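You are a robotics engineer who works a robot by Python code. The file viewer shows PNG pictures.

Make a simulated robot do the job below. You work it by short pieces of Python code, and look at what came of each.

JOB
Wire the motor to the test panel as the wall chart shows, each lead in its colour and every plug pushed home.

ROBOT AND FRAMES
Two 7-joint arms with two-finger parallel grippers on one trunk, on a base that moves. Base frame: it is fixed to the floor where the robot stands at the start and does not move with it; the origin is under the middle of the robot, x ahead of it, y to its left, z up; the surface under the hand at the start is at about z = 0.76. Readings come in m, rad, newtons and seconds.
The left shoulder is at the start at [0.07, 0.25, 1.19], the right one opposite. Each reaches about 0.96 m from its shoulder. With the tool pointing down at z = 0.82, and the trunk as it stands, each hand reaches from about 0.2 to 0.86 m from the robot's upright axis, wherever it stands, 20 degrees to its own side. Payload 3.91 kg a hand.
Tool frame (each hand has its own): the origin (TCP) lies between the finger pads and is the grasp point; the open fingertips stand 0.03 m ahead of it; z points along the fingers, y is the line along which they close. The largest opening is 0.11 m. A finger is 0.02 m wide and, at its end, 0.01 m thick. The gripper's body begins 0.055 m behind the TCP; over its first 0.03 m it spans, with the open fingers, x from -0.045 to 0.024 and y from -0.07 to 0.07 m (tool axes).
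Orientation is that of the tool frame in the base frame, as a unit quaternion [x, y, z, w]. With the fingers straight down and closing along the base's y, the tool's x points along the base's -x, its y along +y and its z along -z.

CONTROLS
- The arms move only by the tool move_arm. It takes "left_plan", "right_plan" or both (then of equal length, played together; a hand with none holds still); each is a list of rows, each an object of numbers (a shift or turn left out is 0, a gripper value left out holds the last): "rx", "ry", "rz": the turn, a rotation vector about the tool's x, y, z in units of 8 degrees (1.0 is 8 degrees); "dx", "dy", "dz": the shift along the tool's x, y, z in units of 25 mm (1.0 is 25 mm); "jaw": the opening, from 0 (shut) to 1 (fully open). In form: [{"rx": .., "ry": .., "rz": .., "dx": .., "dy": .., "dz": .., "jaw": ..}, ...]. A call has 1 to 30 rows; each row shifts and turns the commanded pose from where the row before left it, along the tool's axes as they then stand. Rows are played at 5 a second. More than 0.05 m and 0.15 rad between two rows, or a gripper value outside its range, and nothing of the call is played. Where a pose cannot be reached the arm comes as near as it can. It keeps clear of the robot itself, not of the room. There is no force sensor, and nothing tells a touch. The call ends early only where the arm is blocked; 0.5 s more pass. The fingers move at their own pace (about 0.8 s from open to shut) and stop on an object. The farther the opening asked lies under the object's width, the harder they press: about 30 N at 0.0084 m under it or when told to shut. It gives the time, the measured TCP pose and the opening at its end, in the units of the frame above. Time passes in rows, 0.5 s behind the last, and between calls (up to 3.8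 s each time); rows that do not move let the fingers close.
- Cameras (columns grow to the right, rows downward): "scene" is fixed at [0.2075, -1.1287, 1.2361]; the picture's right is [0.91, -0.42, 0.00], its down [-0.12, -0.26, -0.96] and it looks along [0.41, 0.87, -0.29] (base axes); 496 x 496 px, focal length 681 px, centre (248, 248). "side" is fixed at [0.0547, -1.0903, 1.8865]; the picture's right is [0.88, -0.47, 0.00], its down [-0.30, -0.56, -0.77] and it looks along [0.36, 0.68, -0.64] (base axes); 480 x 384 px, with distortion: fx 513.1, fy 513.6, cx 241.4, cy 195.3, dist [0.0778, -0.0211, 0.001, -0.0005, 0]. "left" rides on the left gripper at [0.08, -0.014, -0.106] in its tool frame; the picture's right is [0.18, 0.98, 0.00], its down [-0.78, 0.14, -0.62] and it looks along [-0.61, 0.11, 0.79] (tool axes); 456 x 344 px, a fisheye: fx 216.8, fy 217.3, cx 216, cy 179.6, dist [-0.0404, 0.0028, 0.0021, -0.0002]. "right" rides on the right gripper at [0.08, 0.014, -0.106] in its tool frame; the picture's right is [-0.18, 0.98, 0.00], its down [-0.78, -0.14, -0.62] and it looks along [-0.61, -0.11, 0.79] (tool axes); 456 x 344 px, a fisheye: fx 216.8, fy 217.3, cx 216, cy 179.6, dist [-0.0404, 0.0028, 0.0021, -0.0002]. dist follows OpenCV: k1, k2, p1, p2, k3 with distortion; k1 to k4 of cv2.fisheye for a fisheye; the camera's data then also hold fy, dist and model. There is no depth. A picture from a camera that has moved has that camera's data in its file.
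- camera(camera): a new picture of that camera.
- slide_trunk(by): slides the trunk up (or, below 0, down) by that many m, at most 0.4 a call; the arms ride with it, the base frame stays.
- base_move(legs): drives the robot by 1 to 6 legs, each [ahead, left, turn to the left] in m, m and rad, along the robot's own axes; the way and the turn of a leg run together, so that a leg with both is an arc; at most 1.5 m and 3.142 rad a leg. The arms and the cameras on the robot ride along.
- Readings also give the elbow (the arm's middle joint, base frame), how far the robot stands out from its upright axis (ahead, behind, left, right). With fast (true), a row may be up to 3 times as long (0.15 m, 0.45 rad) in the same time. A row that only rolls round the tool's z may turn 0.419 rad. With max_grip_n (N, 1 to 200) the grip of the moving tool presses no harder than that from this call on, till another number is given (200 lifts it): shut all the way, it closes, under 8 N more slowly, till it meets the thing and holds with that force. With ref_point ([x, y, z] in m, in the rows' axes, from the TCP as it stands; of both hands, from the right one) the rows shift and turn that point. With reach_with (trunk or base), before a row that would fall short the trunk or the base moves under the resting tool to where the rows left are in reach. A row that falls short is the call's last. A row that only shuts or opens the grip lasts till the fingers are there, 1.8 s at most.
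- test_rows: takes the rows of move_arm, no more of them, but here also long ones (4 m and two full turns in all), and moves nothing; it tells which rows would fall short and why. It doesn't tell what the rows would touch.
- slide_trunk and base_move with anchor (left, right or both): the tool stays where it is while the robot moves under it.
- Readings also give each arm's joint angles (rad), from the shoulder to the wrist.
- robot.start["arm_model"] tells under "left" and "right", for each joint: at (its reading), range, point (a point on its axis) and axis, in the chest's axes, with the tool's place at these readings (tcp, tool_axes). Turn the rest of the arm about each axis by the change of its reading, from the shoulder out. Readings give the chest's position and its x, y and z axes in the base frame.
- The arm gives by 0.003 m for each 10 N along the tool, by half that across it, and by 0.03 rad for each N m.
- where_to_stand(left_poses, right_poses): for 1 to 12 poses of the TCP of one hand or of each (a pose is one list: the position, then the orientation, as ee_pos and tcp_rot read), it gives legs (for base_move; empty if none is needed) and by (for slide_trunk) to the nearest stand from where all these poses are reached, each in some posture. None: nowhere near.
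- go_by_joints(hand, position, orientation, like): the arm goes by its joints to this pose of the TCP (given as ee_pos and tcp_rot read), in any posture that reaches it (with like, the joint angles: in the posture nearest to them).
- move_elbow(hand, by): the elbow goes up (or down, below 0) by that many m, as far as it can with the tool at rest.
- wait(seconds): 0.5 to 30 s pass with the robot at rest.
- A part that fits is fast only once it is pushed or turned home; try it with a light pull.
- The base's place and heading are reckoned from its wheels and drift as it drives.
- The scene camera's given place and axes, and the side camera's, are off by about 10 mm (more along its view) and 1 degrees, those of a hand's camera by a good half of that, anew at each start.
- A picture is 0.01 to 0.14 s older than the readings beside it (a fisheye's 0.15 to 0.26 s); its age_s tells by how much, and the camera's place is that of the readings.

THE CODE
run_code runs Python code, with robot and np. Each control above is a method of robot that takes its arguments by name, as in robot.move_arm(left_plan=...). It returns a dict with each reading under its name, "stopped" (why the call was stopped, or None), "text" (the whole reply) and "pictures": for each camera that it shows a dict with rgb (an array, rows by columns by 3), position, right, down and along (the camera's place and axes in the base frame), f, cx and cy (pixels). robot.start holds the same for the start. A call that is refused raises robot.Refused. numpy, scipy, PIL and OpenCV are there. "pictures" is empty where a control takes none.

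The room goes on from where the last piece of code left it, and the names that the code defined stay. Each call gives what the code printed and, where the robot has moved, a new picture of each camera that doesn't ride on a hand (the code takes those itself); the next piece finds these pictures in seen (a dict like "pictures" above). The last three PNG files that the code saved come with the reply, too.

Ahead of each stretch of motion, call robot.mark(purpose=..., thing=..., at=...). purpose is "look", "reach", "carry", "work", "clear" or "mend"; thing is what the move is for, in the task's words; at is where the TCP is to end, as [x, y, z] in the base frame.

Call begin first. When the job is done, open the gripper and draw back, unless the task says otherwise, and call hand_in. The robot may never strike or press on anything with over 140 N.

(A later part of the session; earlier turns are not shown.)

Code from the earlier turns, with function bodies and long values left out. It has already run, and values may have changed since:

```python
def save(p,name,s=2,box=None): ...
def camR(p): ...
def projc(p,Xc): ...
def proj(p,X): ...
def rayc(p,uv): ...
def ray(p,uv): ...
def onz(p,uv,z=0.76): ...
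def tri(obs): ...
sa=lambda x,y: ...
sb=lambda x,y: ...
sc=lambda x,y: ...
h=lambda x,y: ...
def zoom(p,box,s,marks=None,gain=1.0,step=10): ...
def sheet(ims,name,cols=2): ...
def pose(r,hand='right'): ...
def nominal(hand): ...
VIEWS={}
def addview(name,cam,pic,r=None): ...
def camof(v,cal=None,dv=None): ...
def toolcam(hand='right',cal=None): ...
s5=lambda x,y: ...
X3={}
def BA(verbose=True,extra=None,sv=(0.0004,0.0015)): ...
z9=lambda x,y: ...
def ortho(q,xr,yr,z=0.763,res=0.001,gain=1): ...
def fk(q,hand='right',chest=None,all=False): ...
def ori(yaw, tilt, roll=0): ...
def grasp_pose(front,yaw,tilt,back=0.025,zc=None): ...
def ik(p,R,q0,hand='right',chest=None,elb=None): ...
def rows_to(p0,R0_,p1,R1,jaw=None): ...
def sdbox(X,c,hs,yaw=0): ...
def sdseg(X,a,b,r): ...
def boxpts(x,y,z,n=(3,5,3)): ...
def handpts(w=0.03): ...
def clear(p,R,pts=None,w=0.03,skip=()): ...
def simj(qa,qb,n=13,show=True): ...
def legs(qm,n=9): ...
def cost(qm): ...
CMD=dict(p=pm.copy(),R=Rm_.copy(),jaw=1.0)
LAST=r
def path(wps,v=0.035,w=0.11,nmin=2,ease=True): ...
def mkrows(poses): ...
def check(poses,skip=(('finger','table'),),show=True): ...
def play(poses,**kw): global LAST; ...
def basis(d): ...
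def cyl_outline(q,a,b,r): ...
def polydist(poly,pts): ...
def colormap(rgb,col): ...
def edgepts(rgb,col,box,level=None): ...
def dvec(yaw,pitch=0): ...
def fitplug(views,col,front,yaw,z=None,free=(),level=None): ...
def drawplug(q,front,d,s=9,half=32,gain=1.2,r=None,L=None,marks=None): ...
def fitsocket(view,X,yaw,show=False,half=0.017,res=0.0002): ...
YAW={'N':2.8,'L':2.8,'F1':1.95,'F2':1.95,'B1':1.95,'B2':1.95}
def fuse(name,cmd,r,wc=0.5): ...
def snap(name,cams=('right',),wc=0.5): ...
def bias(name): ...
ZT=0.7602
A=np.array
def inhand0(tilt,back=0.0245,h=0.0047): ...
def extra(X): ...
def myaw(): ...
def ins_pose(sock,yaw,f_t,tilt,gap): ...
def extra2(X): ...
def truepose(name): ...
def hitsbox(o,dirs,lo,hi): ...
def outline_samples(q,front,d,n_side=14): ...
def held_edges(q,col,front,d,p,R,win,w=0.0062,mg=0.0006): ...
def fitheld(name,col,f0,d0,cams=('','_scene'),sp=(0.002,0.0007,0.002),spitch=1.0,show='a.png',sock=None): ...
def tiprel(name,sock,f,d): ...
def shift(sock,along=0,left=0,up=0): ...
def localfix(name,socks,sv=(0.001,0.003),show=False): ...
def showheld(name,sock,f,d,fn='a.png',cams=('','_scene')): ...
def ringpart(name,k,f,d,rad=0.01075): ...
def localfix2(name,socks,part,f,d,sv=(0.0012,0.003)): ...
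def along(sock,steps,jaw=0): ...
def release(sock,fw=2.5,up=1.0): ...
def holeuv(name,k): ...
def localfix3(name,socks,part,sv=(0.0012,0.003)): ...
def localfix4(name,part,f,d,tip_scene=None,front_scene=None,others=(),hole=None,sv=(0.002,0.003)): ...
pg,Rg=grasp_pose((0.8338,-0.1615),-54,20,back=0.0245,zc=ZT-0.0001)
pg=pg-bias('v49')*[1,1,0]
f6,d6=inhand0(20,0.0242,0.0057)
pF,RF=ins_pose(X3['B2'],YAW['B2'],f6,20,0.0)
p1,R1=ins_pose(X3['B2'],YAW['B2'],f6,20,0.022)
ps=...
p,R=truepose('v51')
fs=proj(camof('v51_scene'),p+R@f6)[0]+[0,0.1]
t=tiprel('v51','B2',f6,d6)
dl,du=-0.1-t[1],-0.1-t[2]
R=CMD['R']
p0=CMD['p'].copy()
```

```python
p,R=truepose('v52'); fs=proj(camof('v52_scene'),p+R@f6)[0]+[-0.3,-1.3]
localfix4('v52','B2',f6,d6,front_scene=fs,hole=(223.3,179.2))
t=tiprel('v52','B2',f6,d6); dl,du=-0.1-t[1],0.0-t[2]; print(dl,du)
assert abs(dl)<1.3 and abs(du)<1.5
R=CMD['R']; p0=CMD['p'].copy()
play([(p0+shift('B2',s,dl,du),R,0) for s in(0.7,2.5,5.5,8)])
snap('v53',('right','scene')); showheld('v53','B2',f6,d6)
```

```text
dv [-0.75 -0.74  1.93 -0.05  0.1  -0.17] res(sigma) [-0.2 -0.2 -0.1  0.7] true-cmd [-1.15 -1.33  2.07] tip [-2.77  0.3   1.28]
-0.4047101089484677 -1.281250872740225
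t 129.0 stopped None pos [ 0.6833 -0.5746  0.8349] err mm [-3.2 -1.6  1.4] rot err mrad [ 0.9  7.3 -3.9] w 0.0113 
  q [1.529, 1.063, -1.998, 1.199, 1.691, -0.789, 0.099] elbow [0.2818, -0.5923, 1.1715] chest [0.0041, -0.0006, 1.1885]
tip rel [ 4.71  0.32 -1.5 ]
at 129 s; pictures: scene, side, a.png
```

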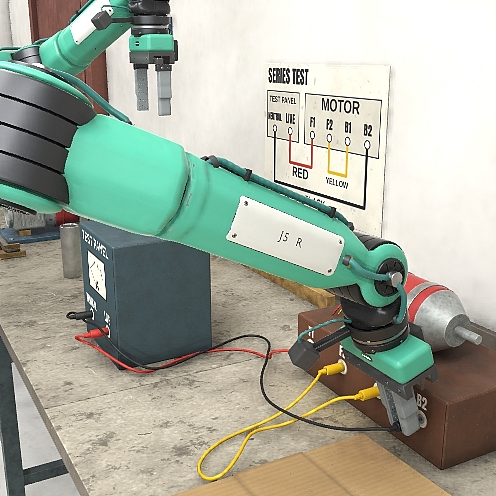

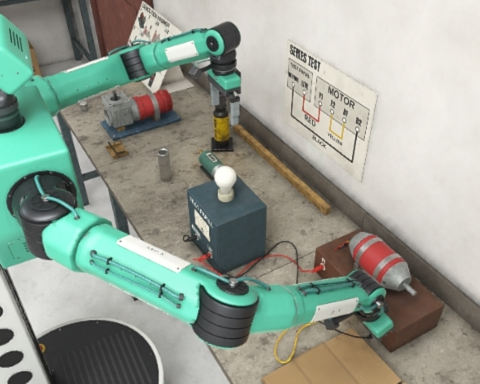

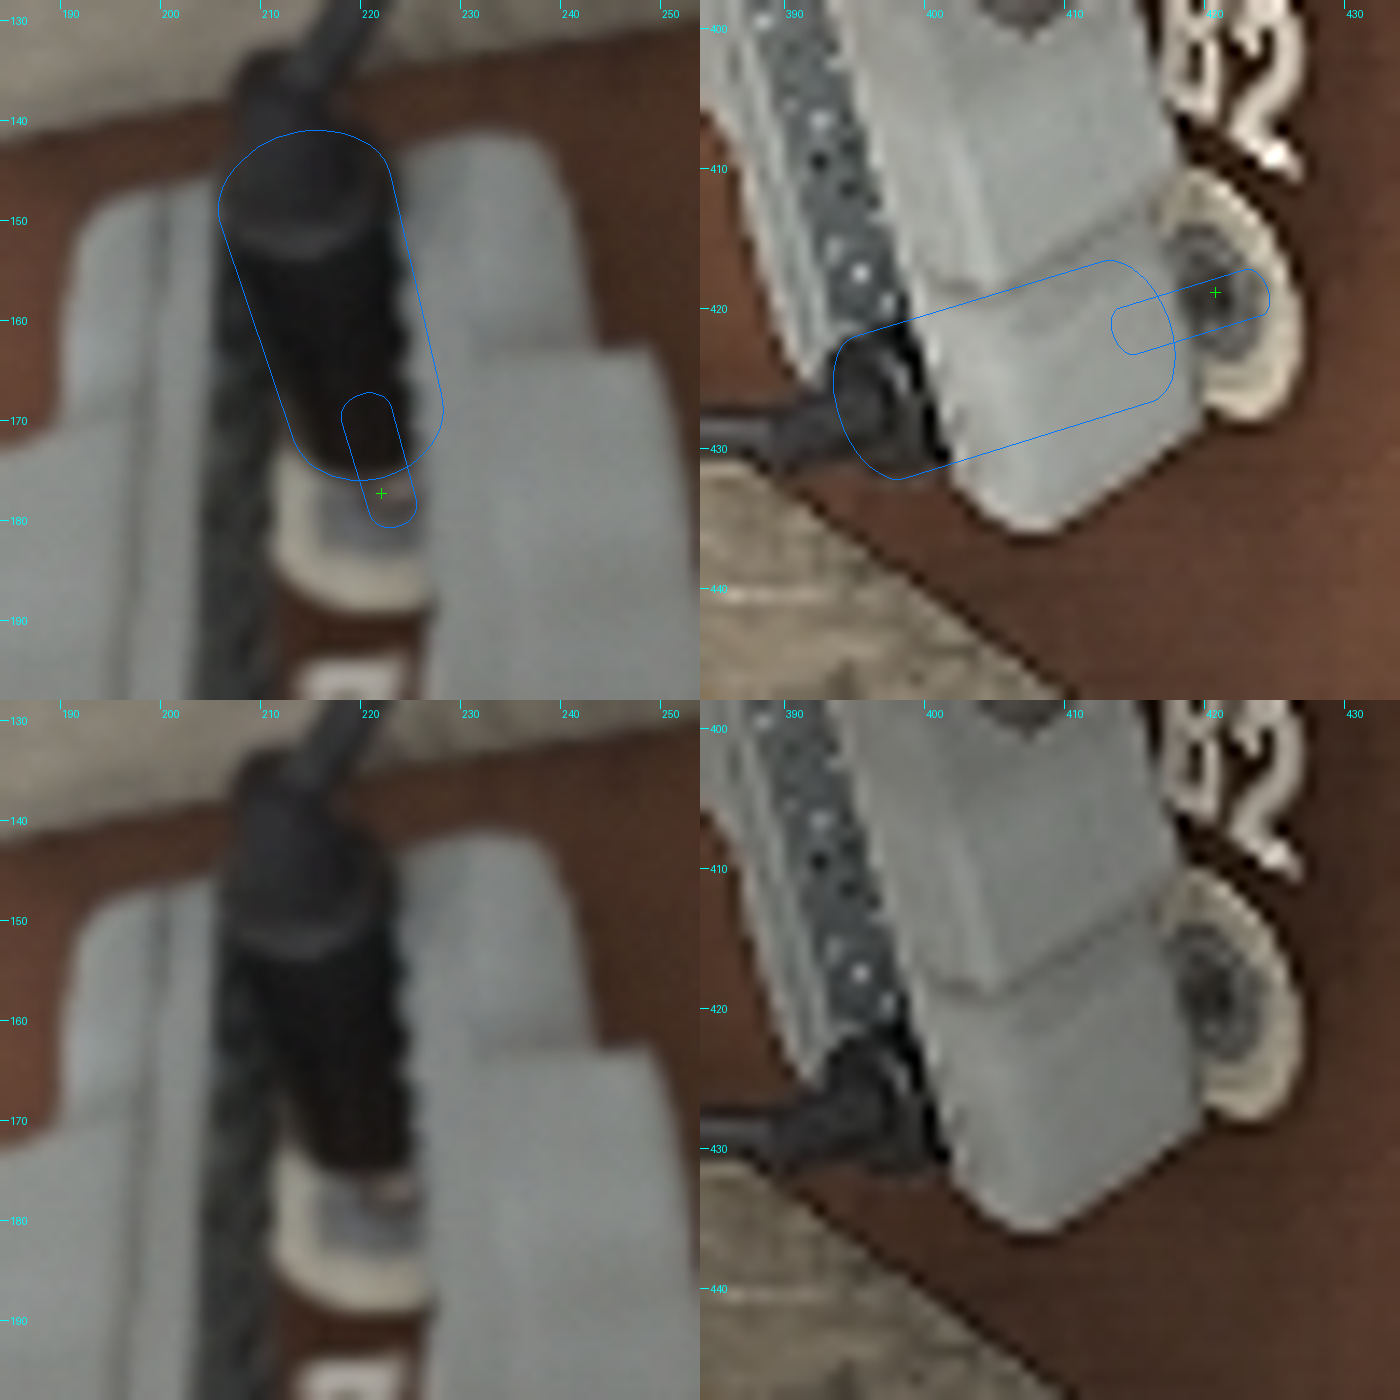

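```python
p0=CMD['p'].copy()
play([(p0+shift('B2',s,0,0.3),R,0) for s in(4,8,11.5,14,16)])
snap('v54',('right','scene'),wc=0); showheld('v54','B2',f6,d6); print(bias('v54'))
```

```text
t 130.2 stopped None pos [ 0.6935 -0.5743  0.8362] err mm [-9.  -1.9  2.4] rot err mrad [ 0.1 17.5  0. ] w 0.0113 
  q [1.513, 1.026, -1.979, 1.138, 1.724, -0.813, 0.063] elbow [0.2915, -0.5832, 1.1657] chest [0.002, -0.0005, 1.188]
tip rel [13.06 -0.34  0.14]
[-0.009  -0.0019  0.0024]
at 130 s; pictures: scene, side, a.png
```

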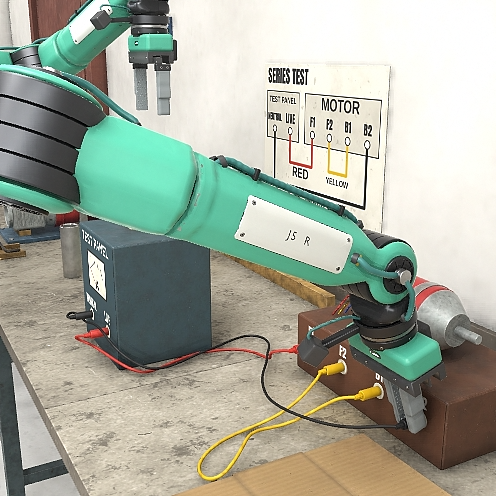

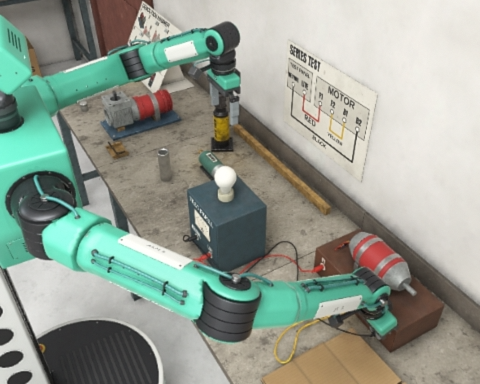

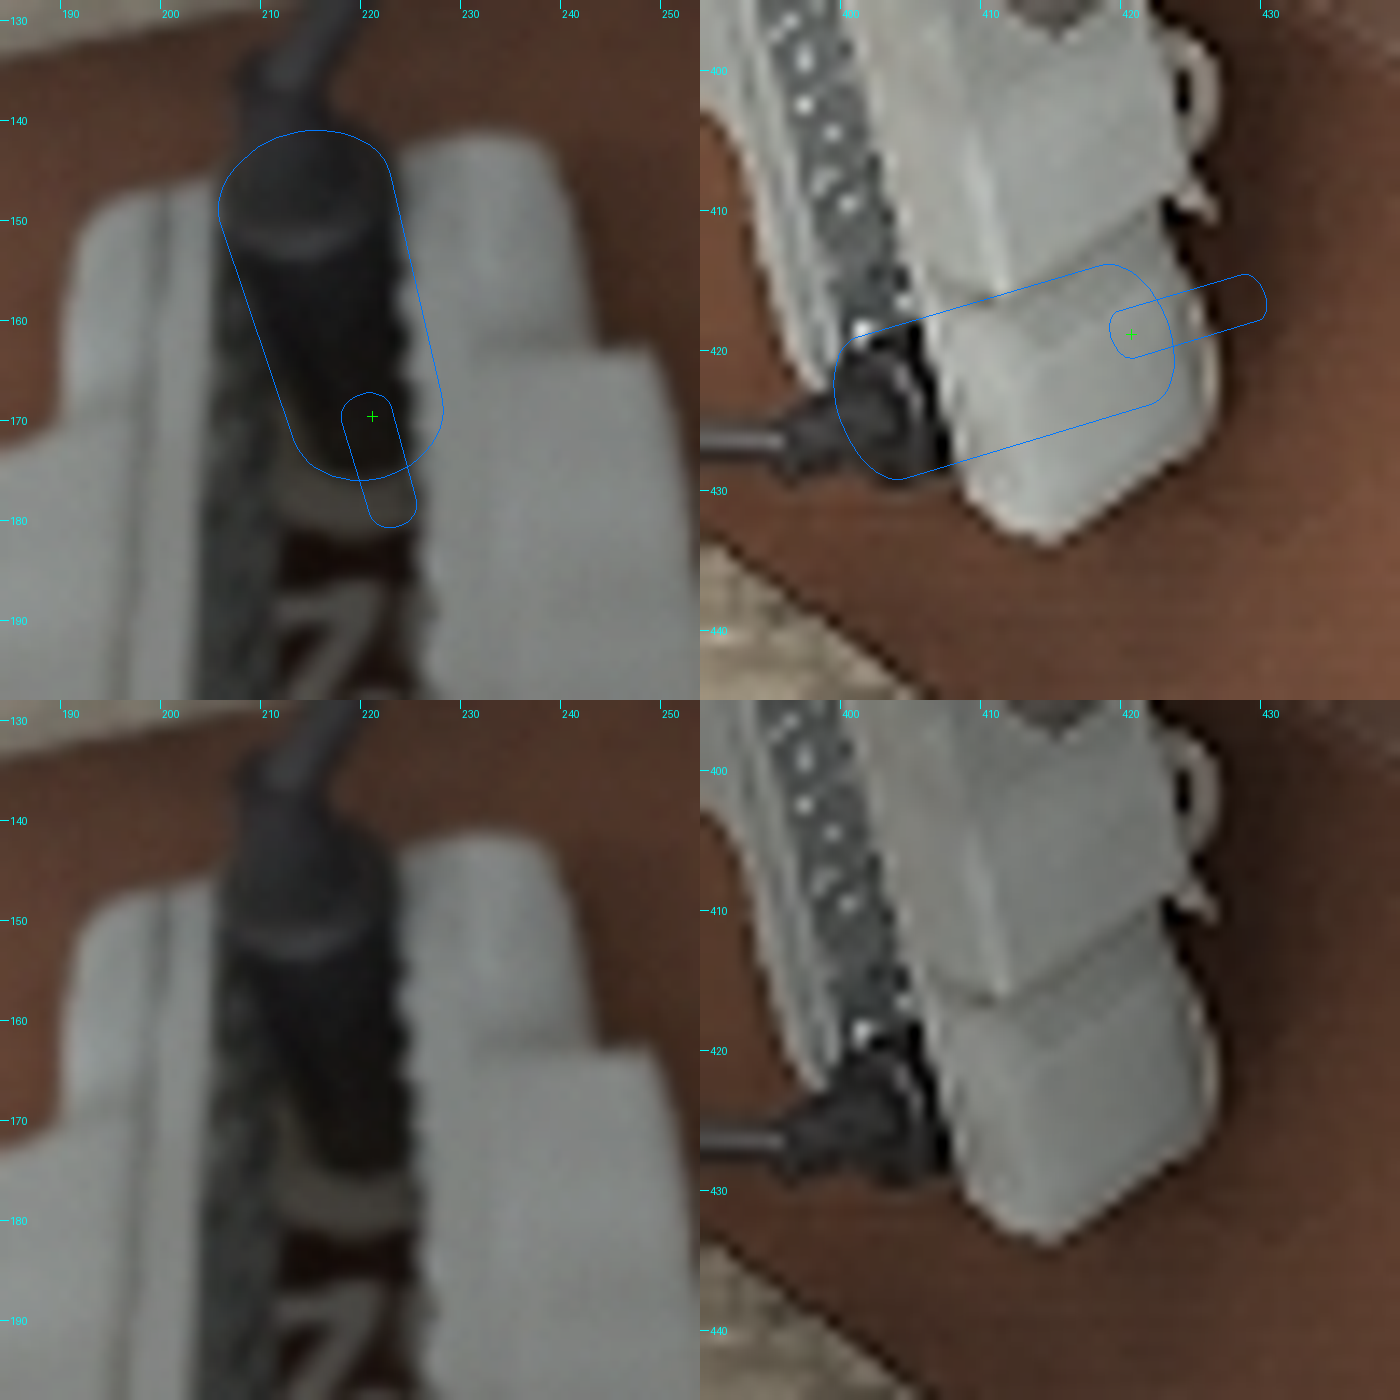

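```python
p0=CMD['p'].copy()
play([(p0+shift('B2',0.5,-0.6,1.0),R,0),(p0+shift('B2',2,-0.6,1.0),R,0)])
snap('v55',('right','scene'),wc=0); print(tiprel('v55','B2',f6,d6),bias('v55'))
sheet([zoom(VIEWS[v]['pic'],(195,150,245,200),10,gain=2.5) for v in('v54','v55','v46')]+[zoom(VIEWS[v+'_scene']['pic'],(385,395,435,445),10,gain=1.3) for v in('v54','v55')],'a.png',3)
```

```text
t 130.8 stopped None pos [ 0.6938 -0.5744  0.8364] err mm [-10.7  -1.4   1.6] rot err mrad [ 1.8 29.7  0.4] w 0.0113 
  q [1.511, 1.019, -1.976, 1.126, 1.731, -0.826, 0.052] elbow [0.295, -0.578, 1.1653] chest [0.0015, -0.0009, 1.1871]
[13.1171 -0.4266 -0.0059] [-0.0107 -0.0014  0.0016]
at 131 s; pictures: scene, side, a.png
```

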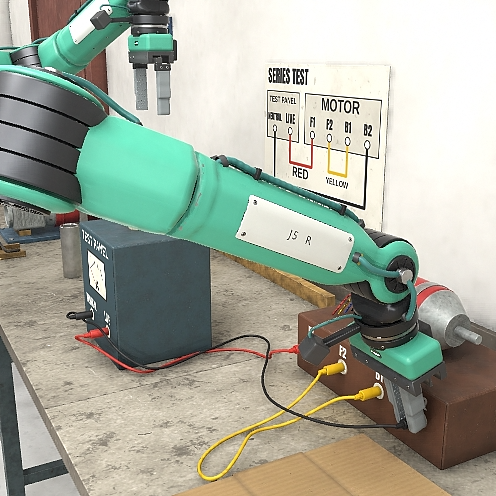

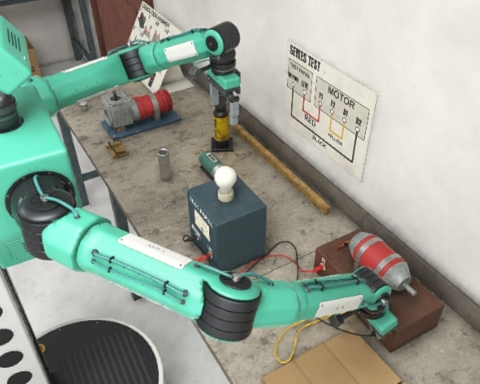

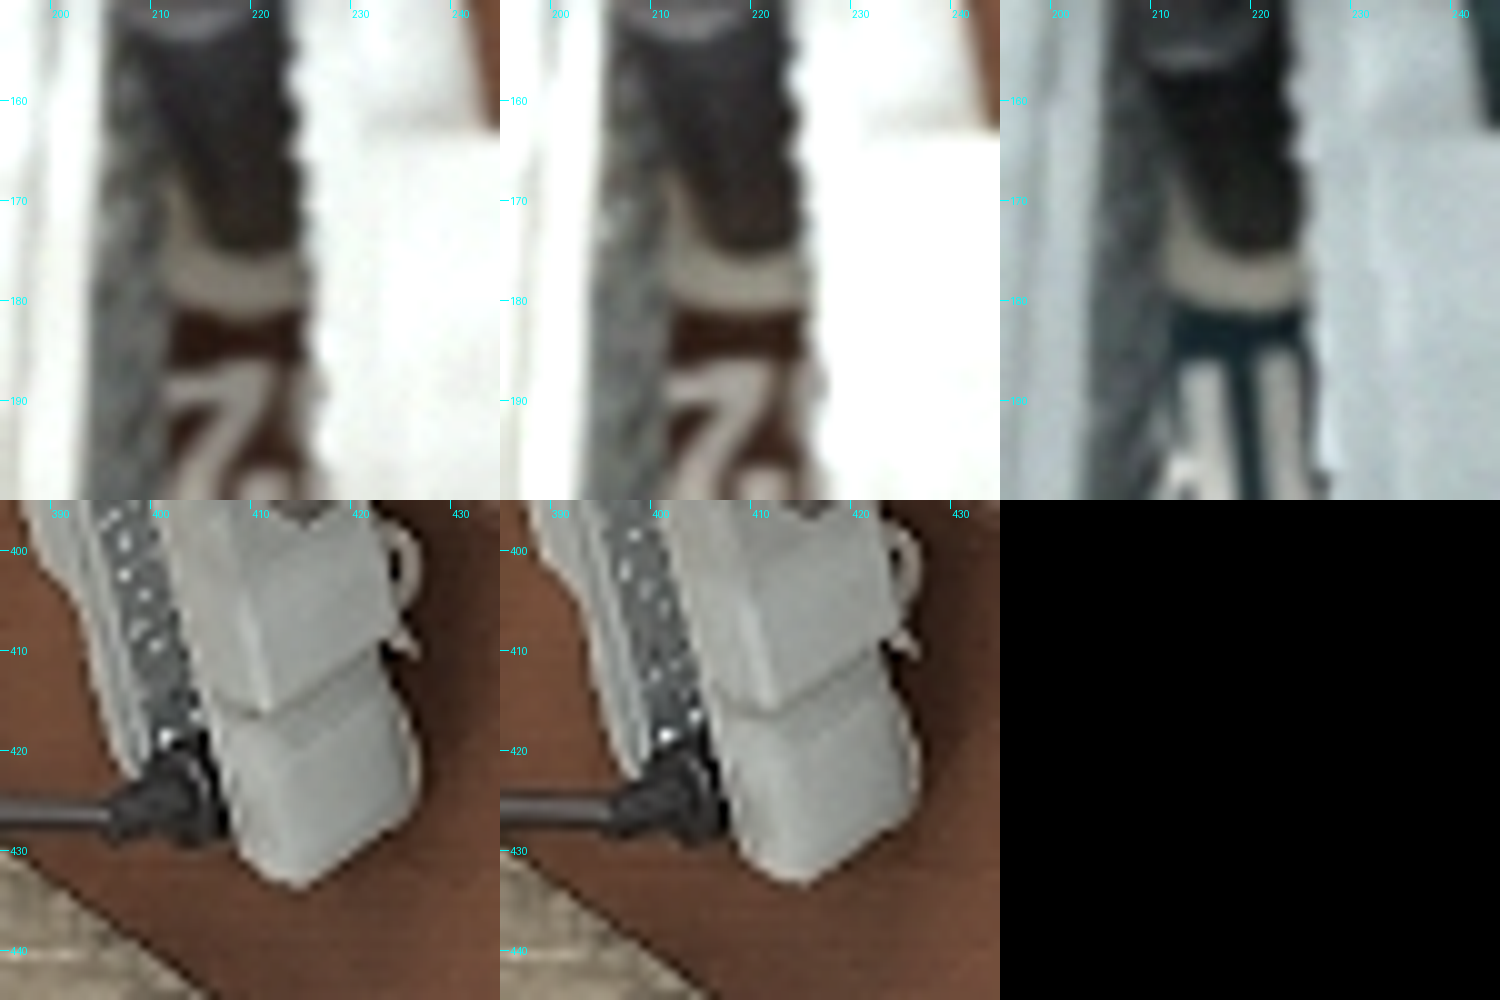

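```python
b=-10.0
along('B2',(b*0.6,b-1,b-4))
snap('v56',('right','scene'),wc=0); print(tiprel('v56','B2',f6,d6),bias('v56'))
sheet([zoom(VIEWS[v]['pic'],(195,150,245,200),10,gain=2.5) for v in('v55','v56')]+[zoom(VIEWS[v+'_scene']['pic'],(385,395,435,445),10,gain=1.3) for v in('v55','v56')],'a.png',2)
```

```text
t 131.6 stopped None pos [ 0.6931 -0.5742  0.8357] err mm [ 2.6 -0.8  0.9] rot err mrad [-1.4  5.3 -2.3] w 0.0113 
  q [1.517, 1.047, -1.977, 1.173, 1.695, -0.794, 0.087] elbow [0.2866, -0.5851, 1.1671] chest [0.0063, -0.002, 1.1869]
[12.9359 -0.3585  0.0447] [ 0.0026 -0.0008  0.0009]
at 132 s; pictures: scene, side, a.png
```

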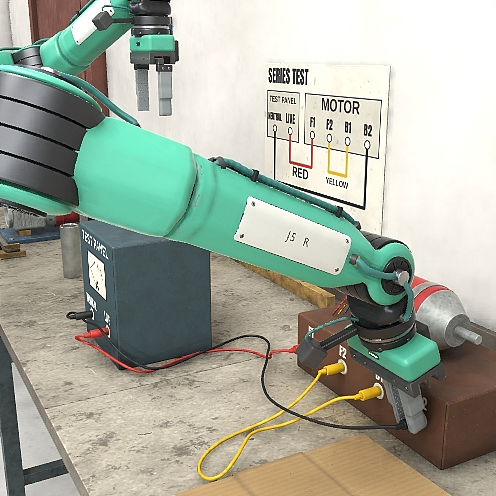

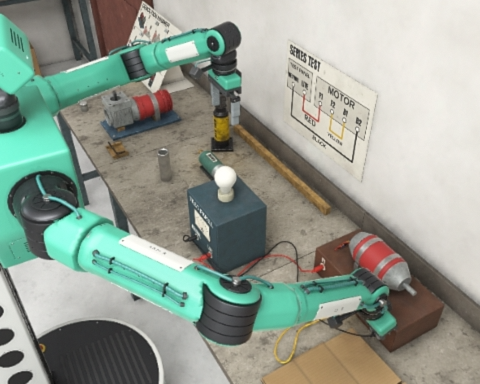

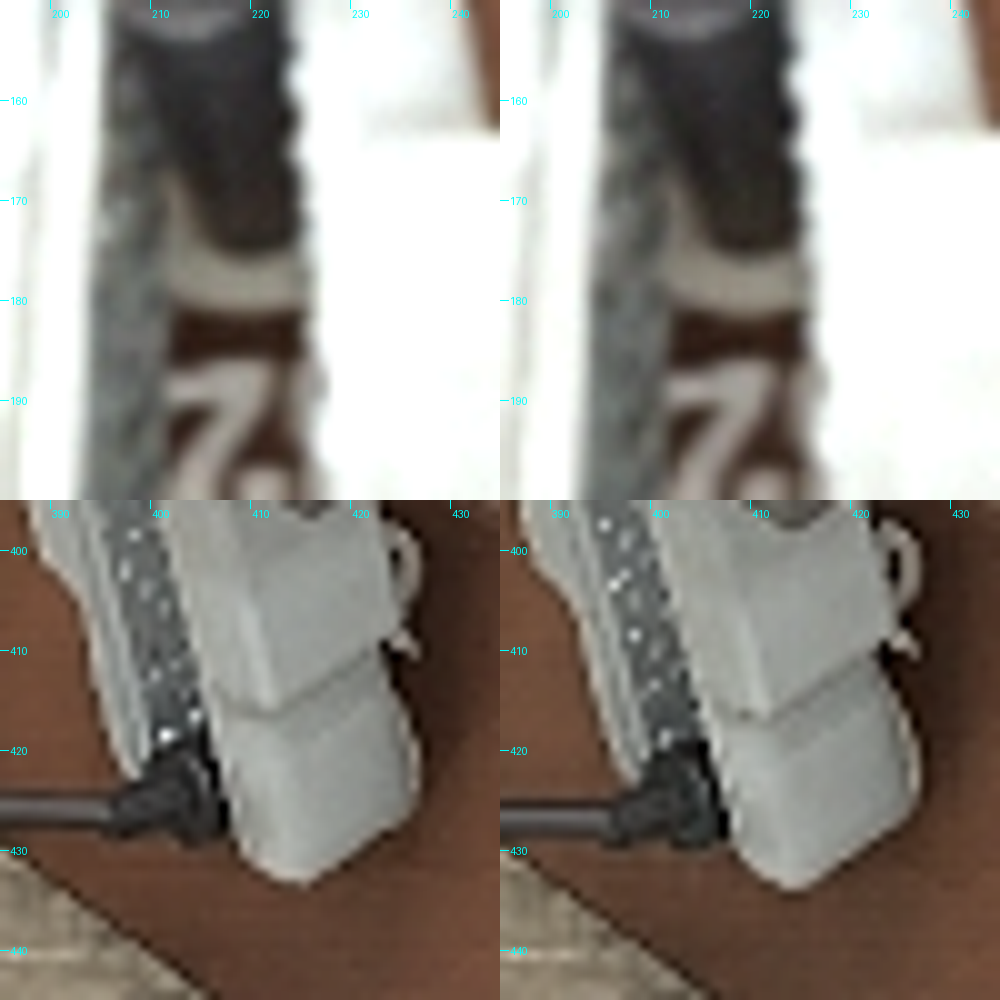

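```python
p0=CMD['p'].copy(); R=CMD['R']
end=A([0.55,-0.53,1.05])
robot.mark(purpose='clear',thing='black plug in socket B2',at=[float(v) for v in end])
rel=[(p0+shift('B2',2.5),R,0.27),(p0+shift('B2',2.5),R,0.27),(p0+shift('B2',-2,0,8),R,0.27),(p0+shift('B2',-10,0,25),R,0.27)]
sv_=dict(CMD); CMD.update(p=rel[-1][0],jaw=0.27)
rest=path([(p0+shift('B2',-40,0,85),ori(2,16),0.5),(end,ori(0,5),1.0)],v=0.035); CMD.update(sv_)
check(rel+rest,show=False)
play(rel+rest); snap('v57',('right','scene','side'))
q=camof('v57_scene')
sheet([drawplug(q,X3[k],dvec(YAW[k]),half=20,s=12,gain=1.3) for k in('N','L','F1','F2','B1','B2')],'a.png',3)
save(VIEWS['v57_scene']['pic'],'b.png',2.4); save(VIEWS['v57']['pic'],'r.png',2.5)
print(LAST['text'])
```

```text
13 rows; worst (0.007, 'finger', 'mbox')
t 135.4 stopped None pos [ 0.5484 -0.532   1.0475] err mm [-1.6 -2.  -2.5] rot err mrad [-4.   5.2 -0.2] w 0.1098 
  q [1.969, 1.34, -1.916, 1.702, 1.63, -1.52, 0.346] elbow [0.1726, -0.6366, 1.2307] chest [0.0047, -0.0011, 1.1918]
time_s: 135.4
left_ee_pos: [0.6054, 0.049, 1.1582]
left_tcp_rot: [-0.002, 1.0, 0.0, -0.001]
left_grip_width: 0.11
left_joint angles: [1.552, 0.309, -1.121, 1.508, 1.518, -2.012, 1.185]
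left_elbow: [0.4562, 0.3526, 1.1948]
right_ee_pos: [0.5484, -0.532, 1.0475]
right_tcp_rot: [0.0, 0.999, -0.002, 0.041]
right_grip_width: 0.1098
right_joint angles: [1.969, 1.34, -1.916, 1.702, 1.63, -1.52, 0.346]
right_elbow: [0.1726, -0.6366, 1.2307]
right joints allow a turn about the tool's z of: [2.618, -3.316]
trunk travel left (down, up): [-0.625, 0.315]
robot x, y, heading: [0.0016, 0.0001, 0.002]
stands out: [0.659, 0.29, 0.434, 0.707]
chest position: [0.0047, -0.0011, 1.1918]
chest axes: [[1.0, 0.0, -0.0039], [0.0, 1.0, 0.0016], [0.0039, -0.0016, 1.0]]
at 135 s; pictures: scene, side, a.png, b.png, r.png
```

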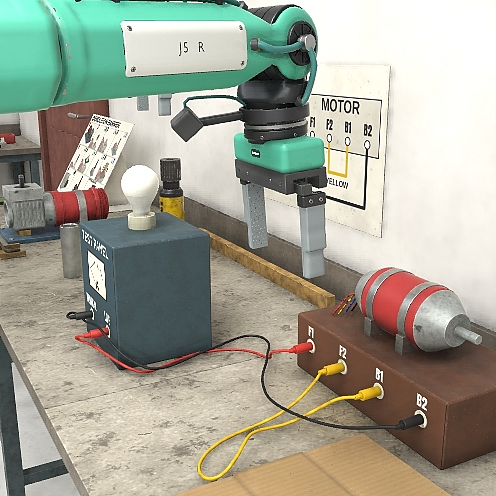

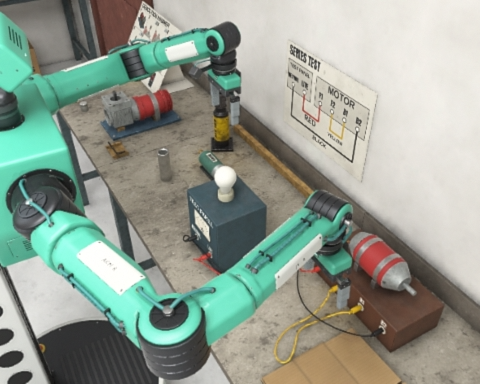

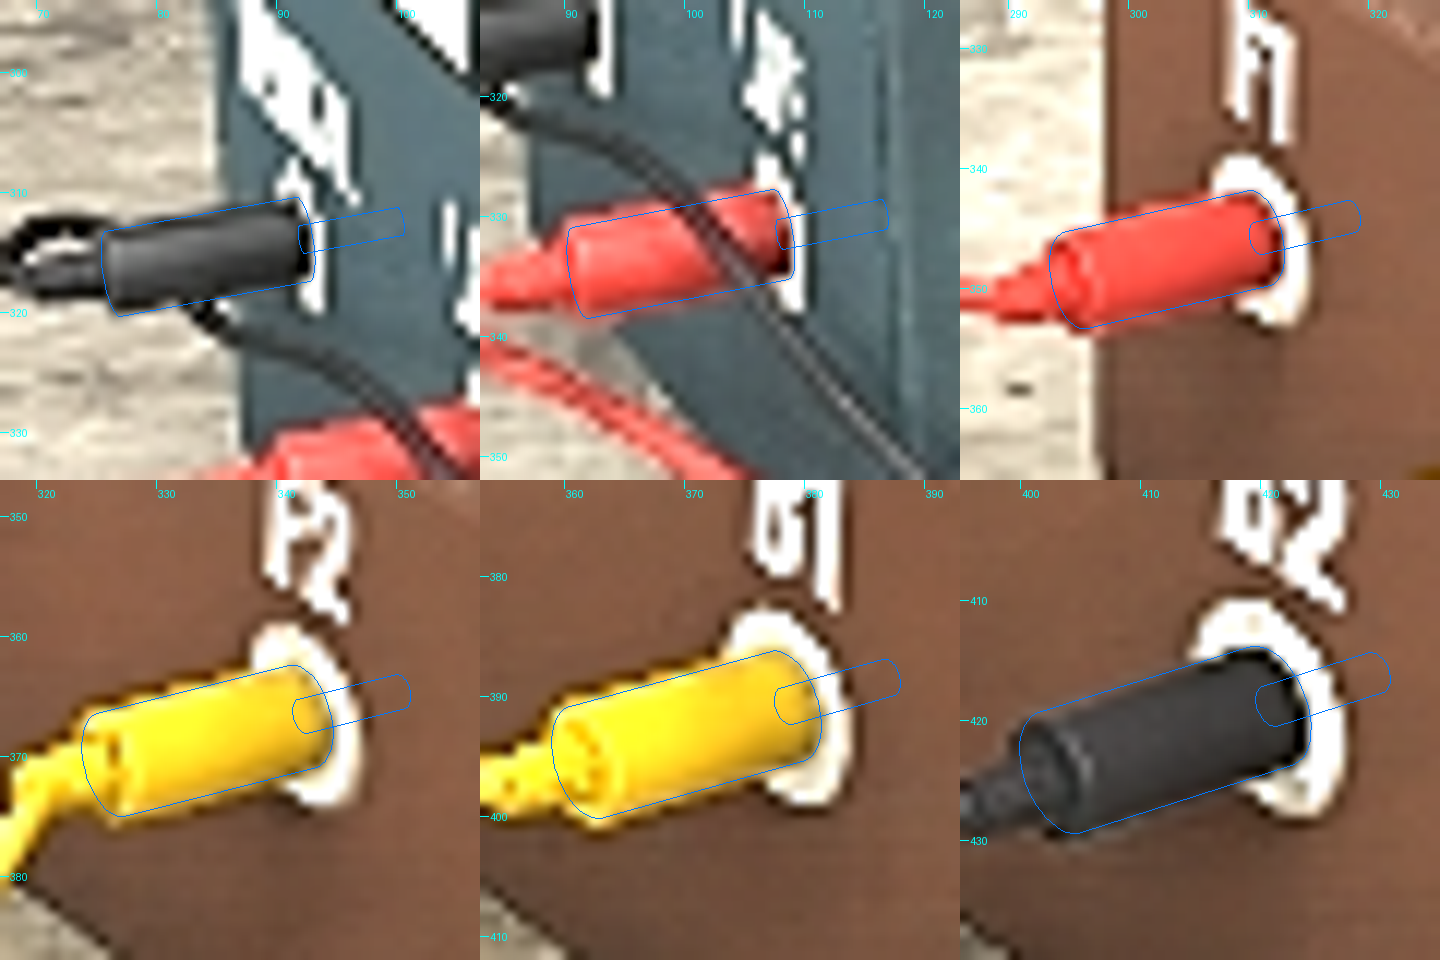

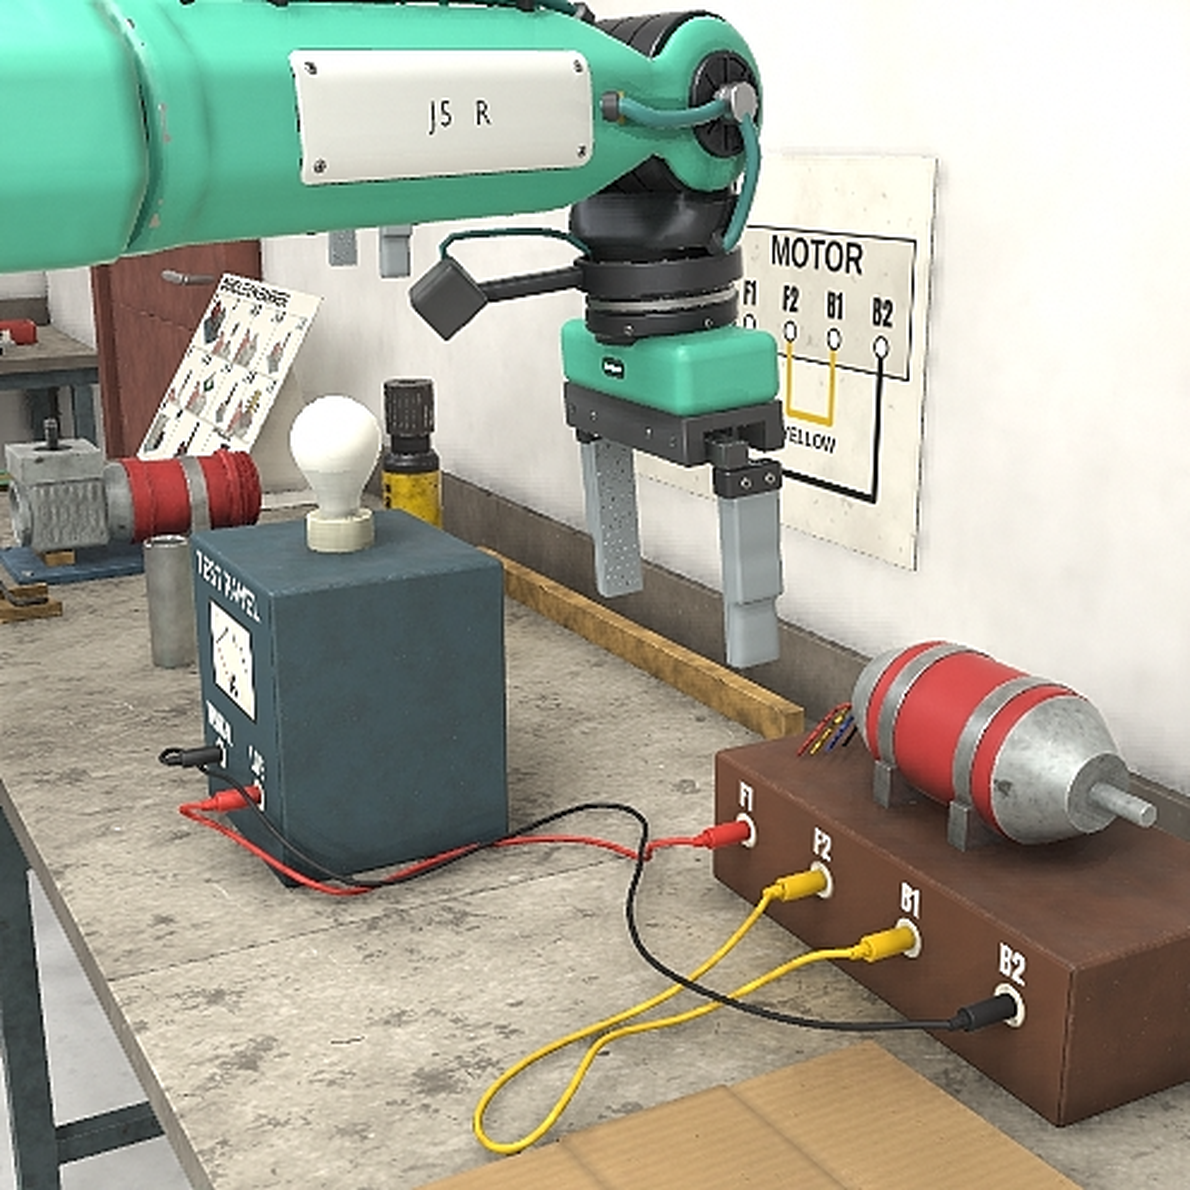

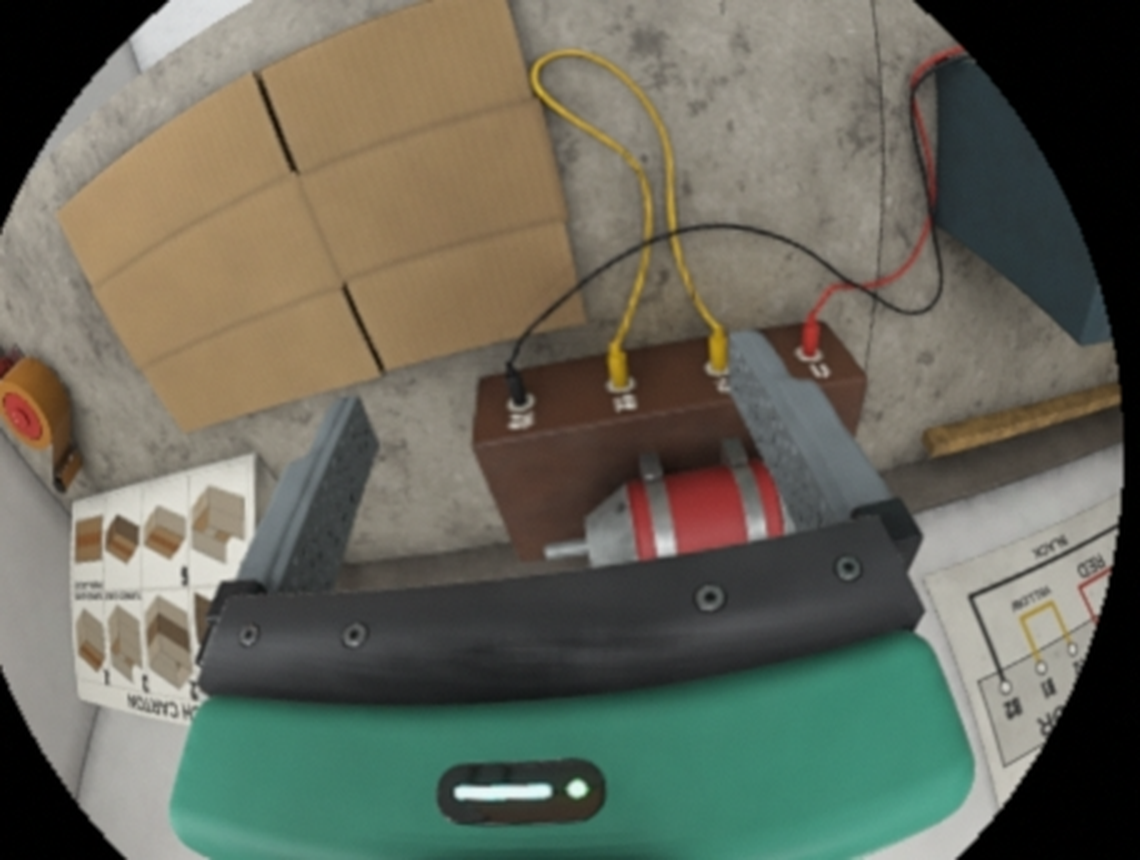

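Request:
hand_in()

```text
Handed in.
```

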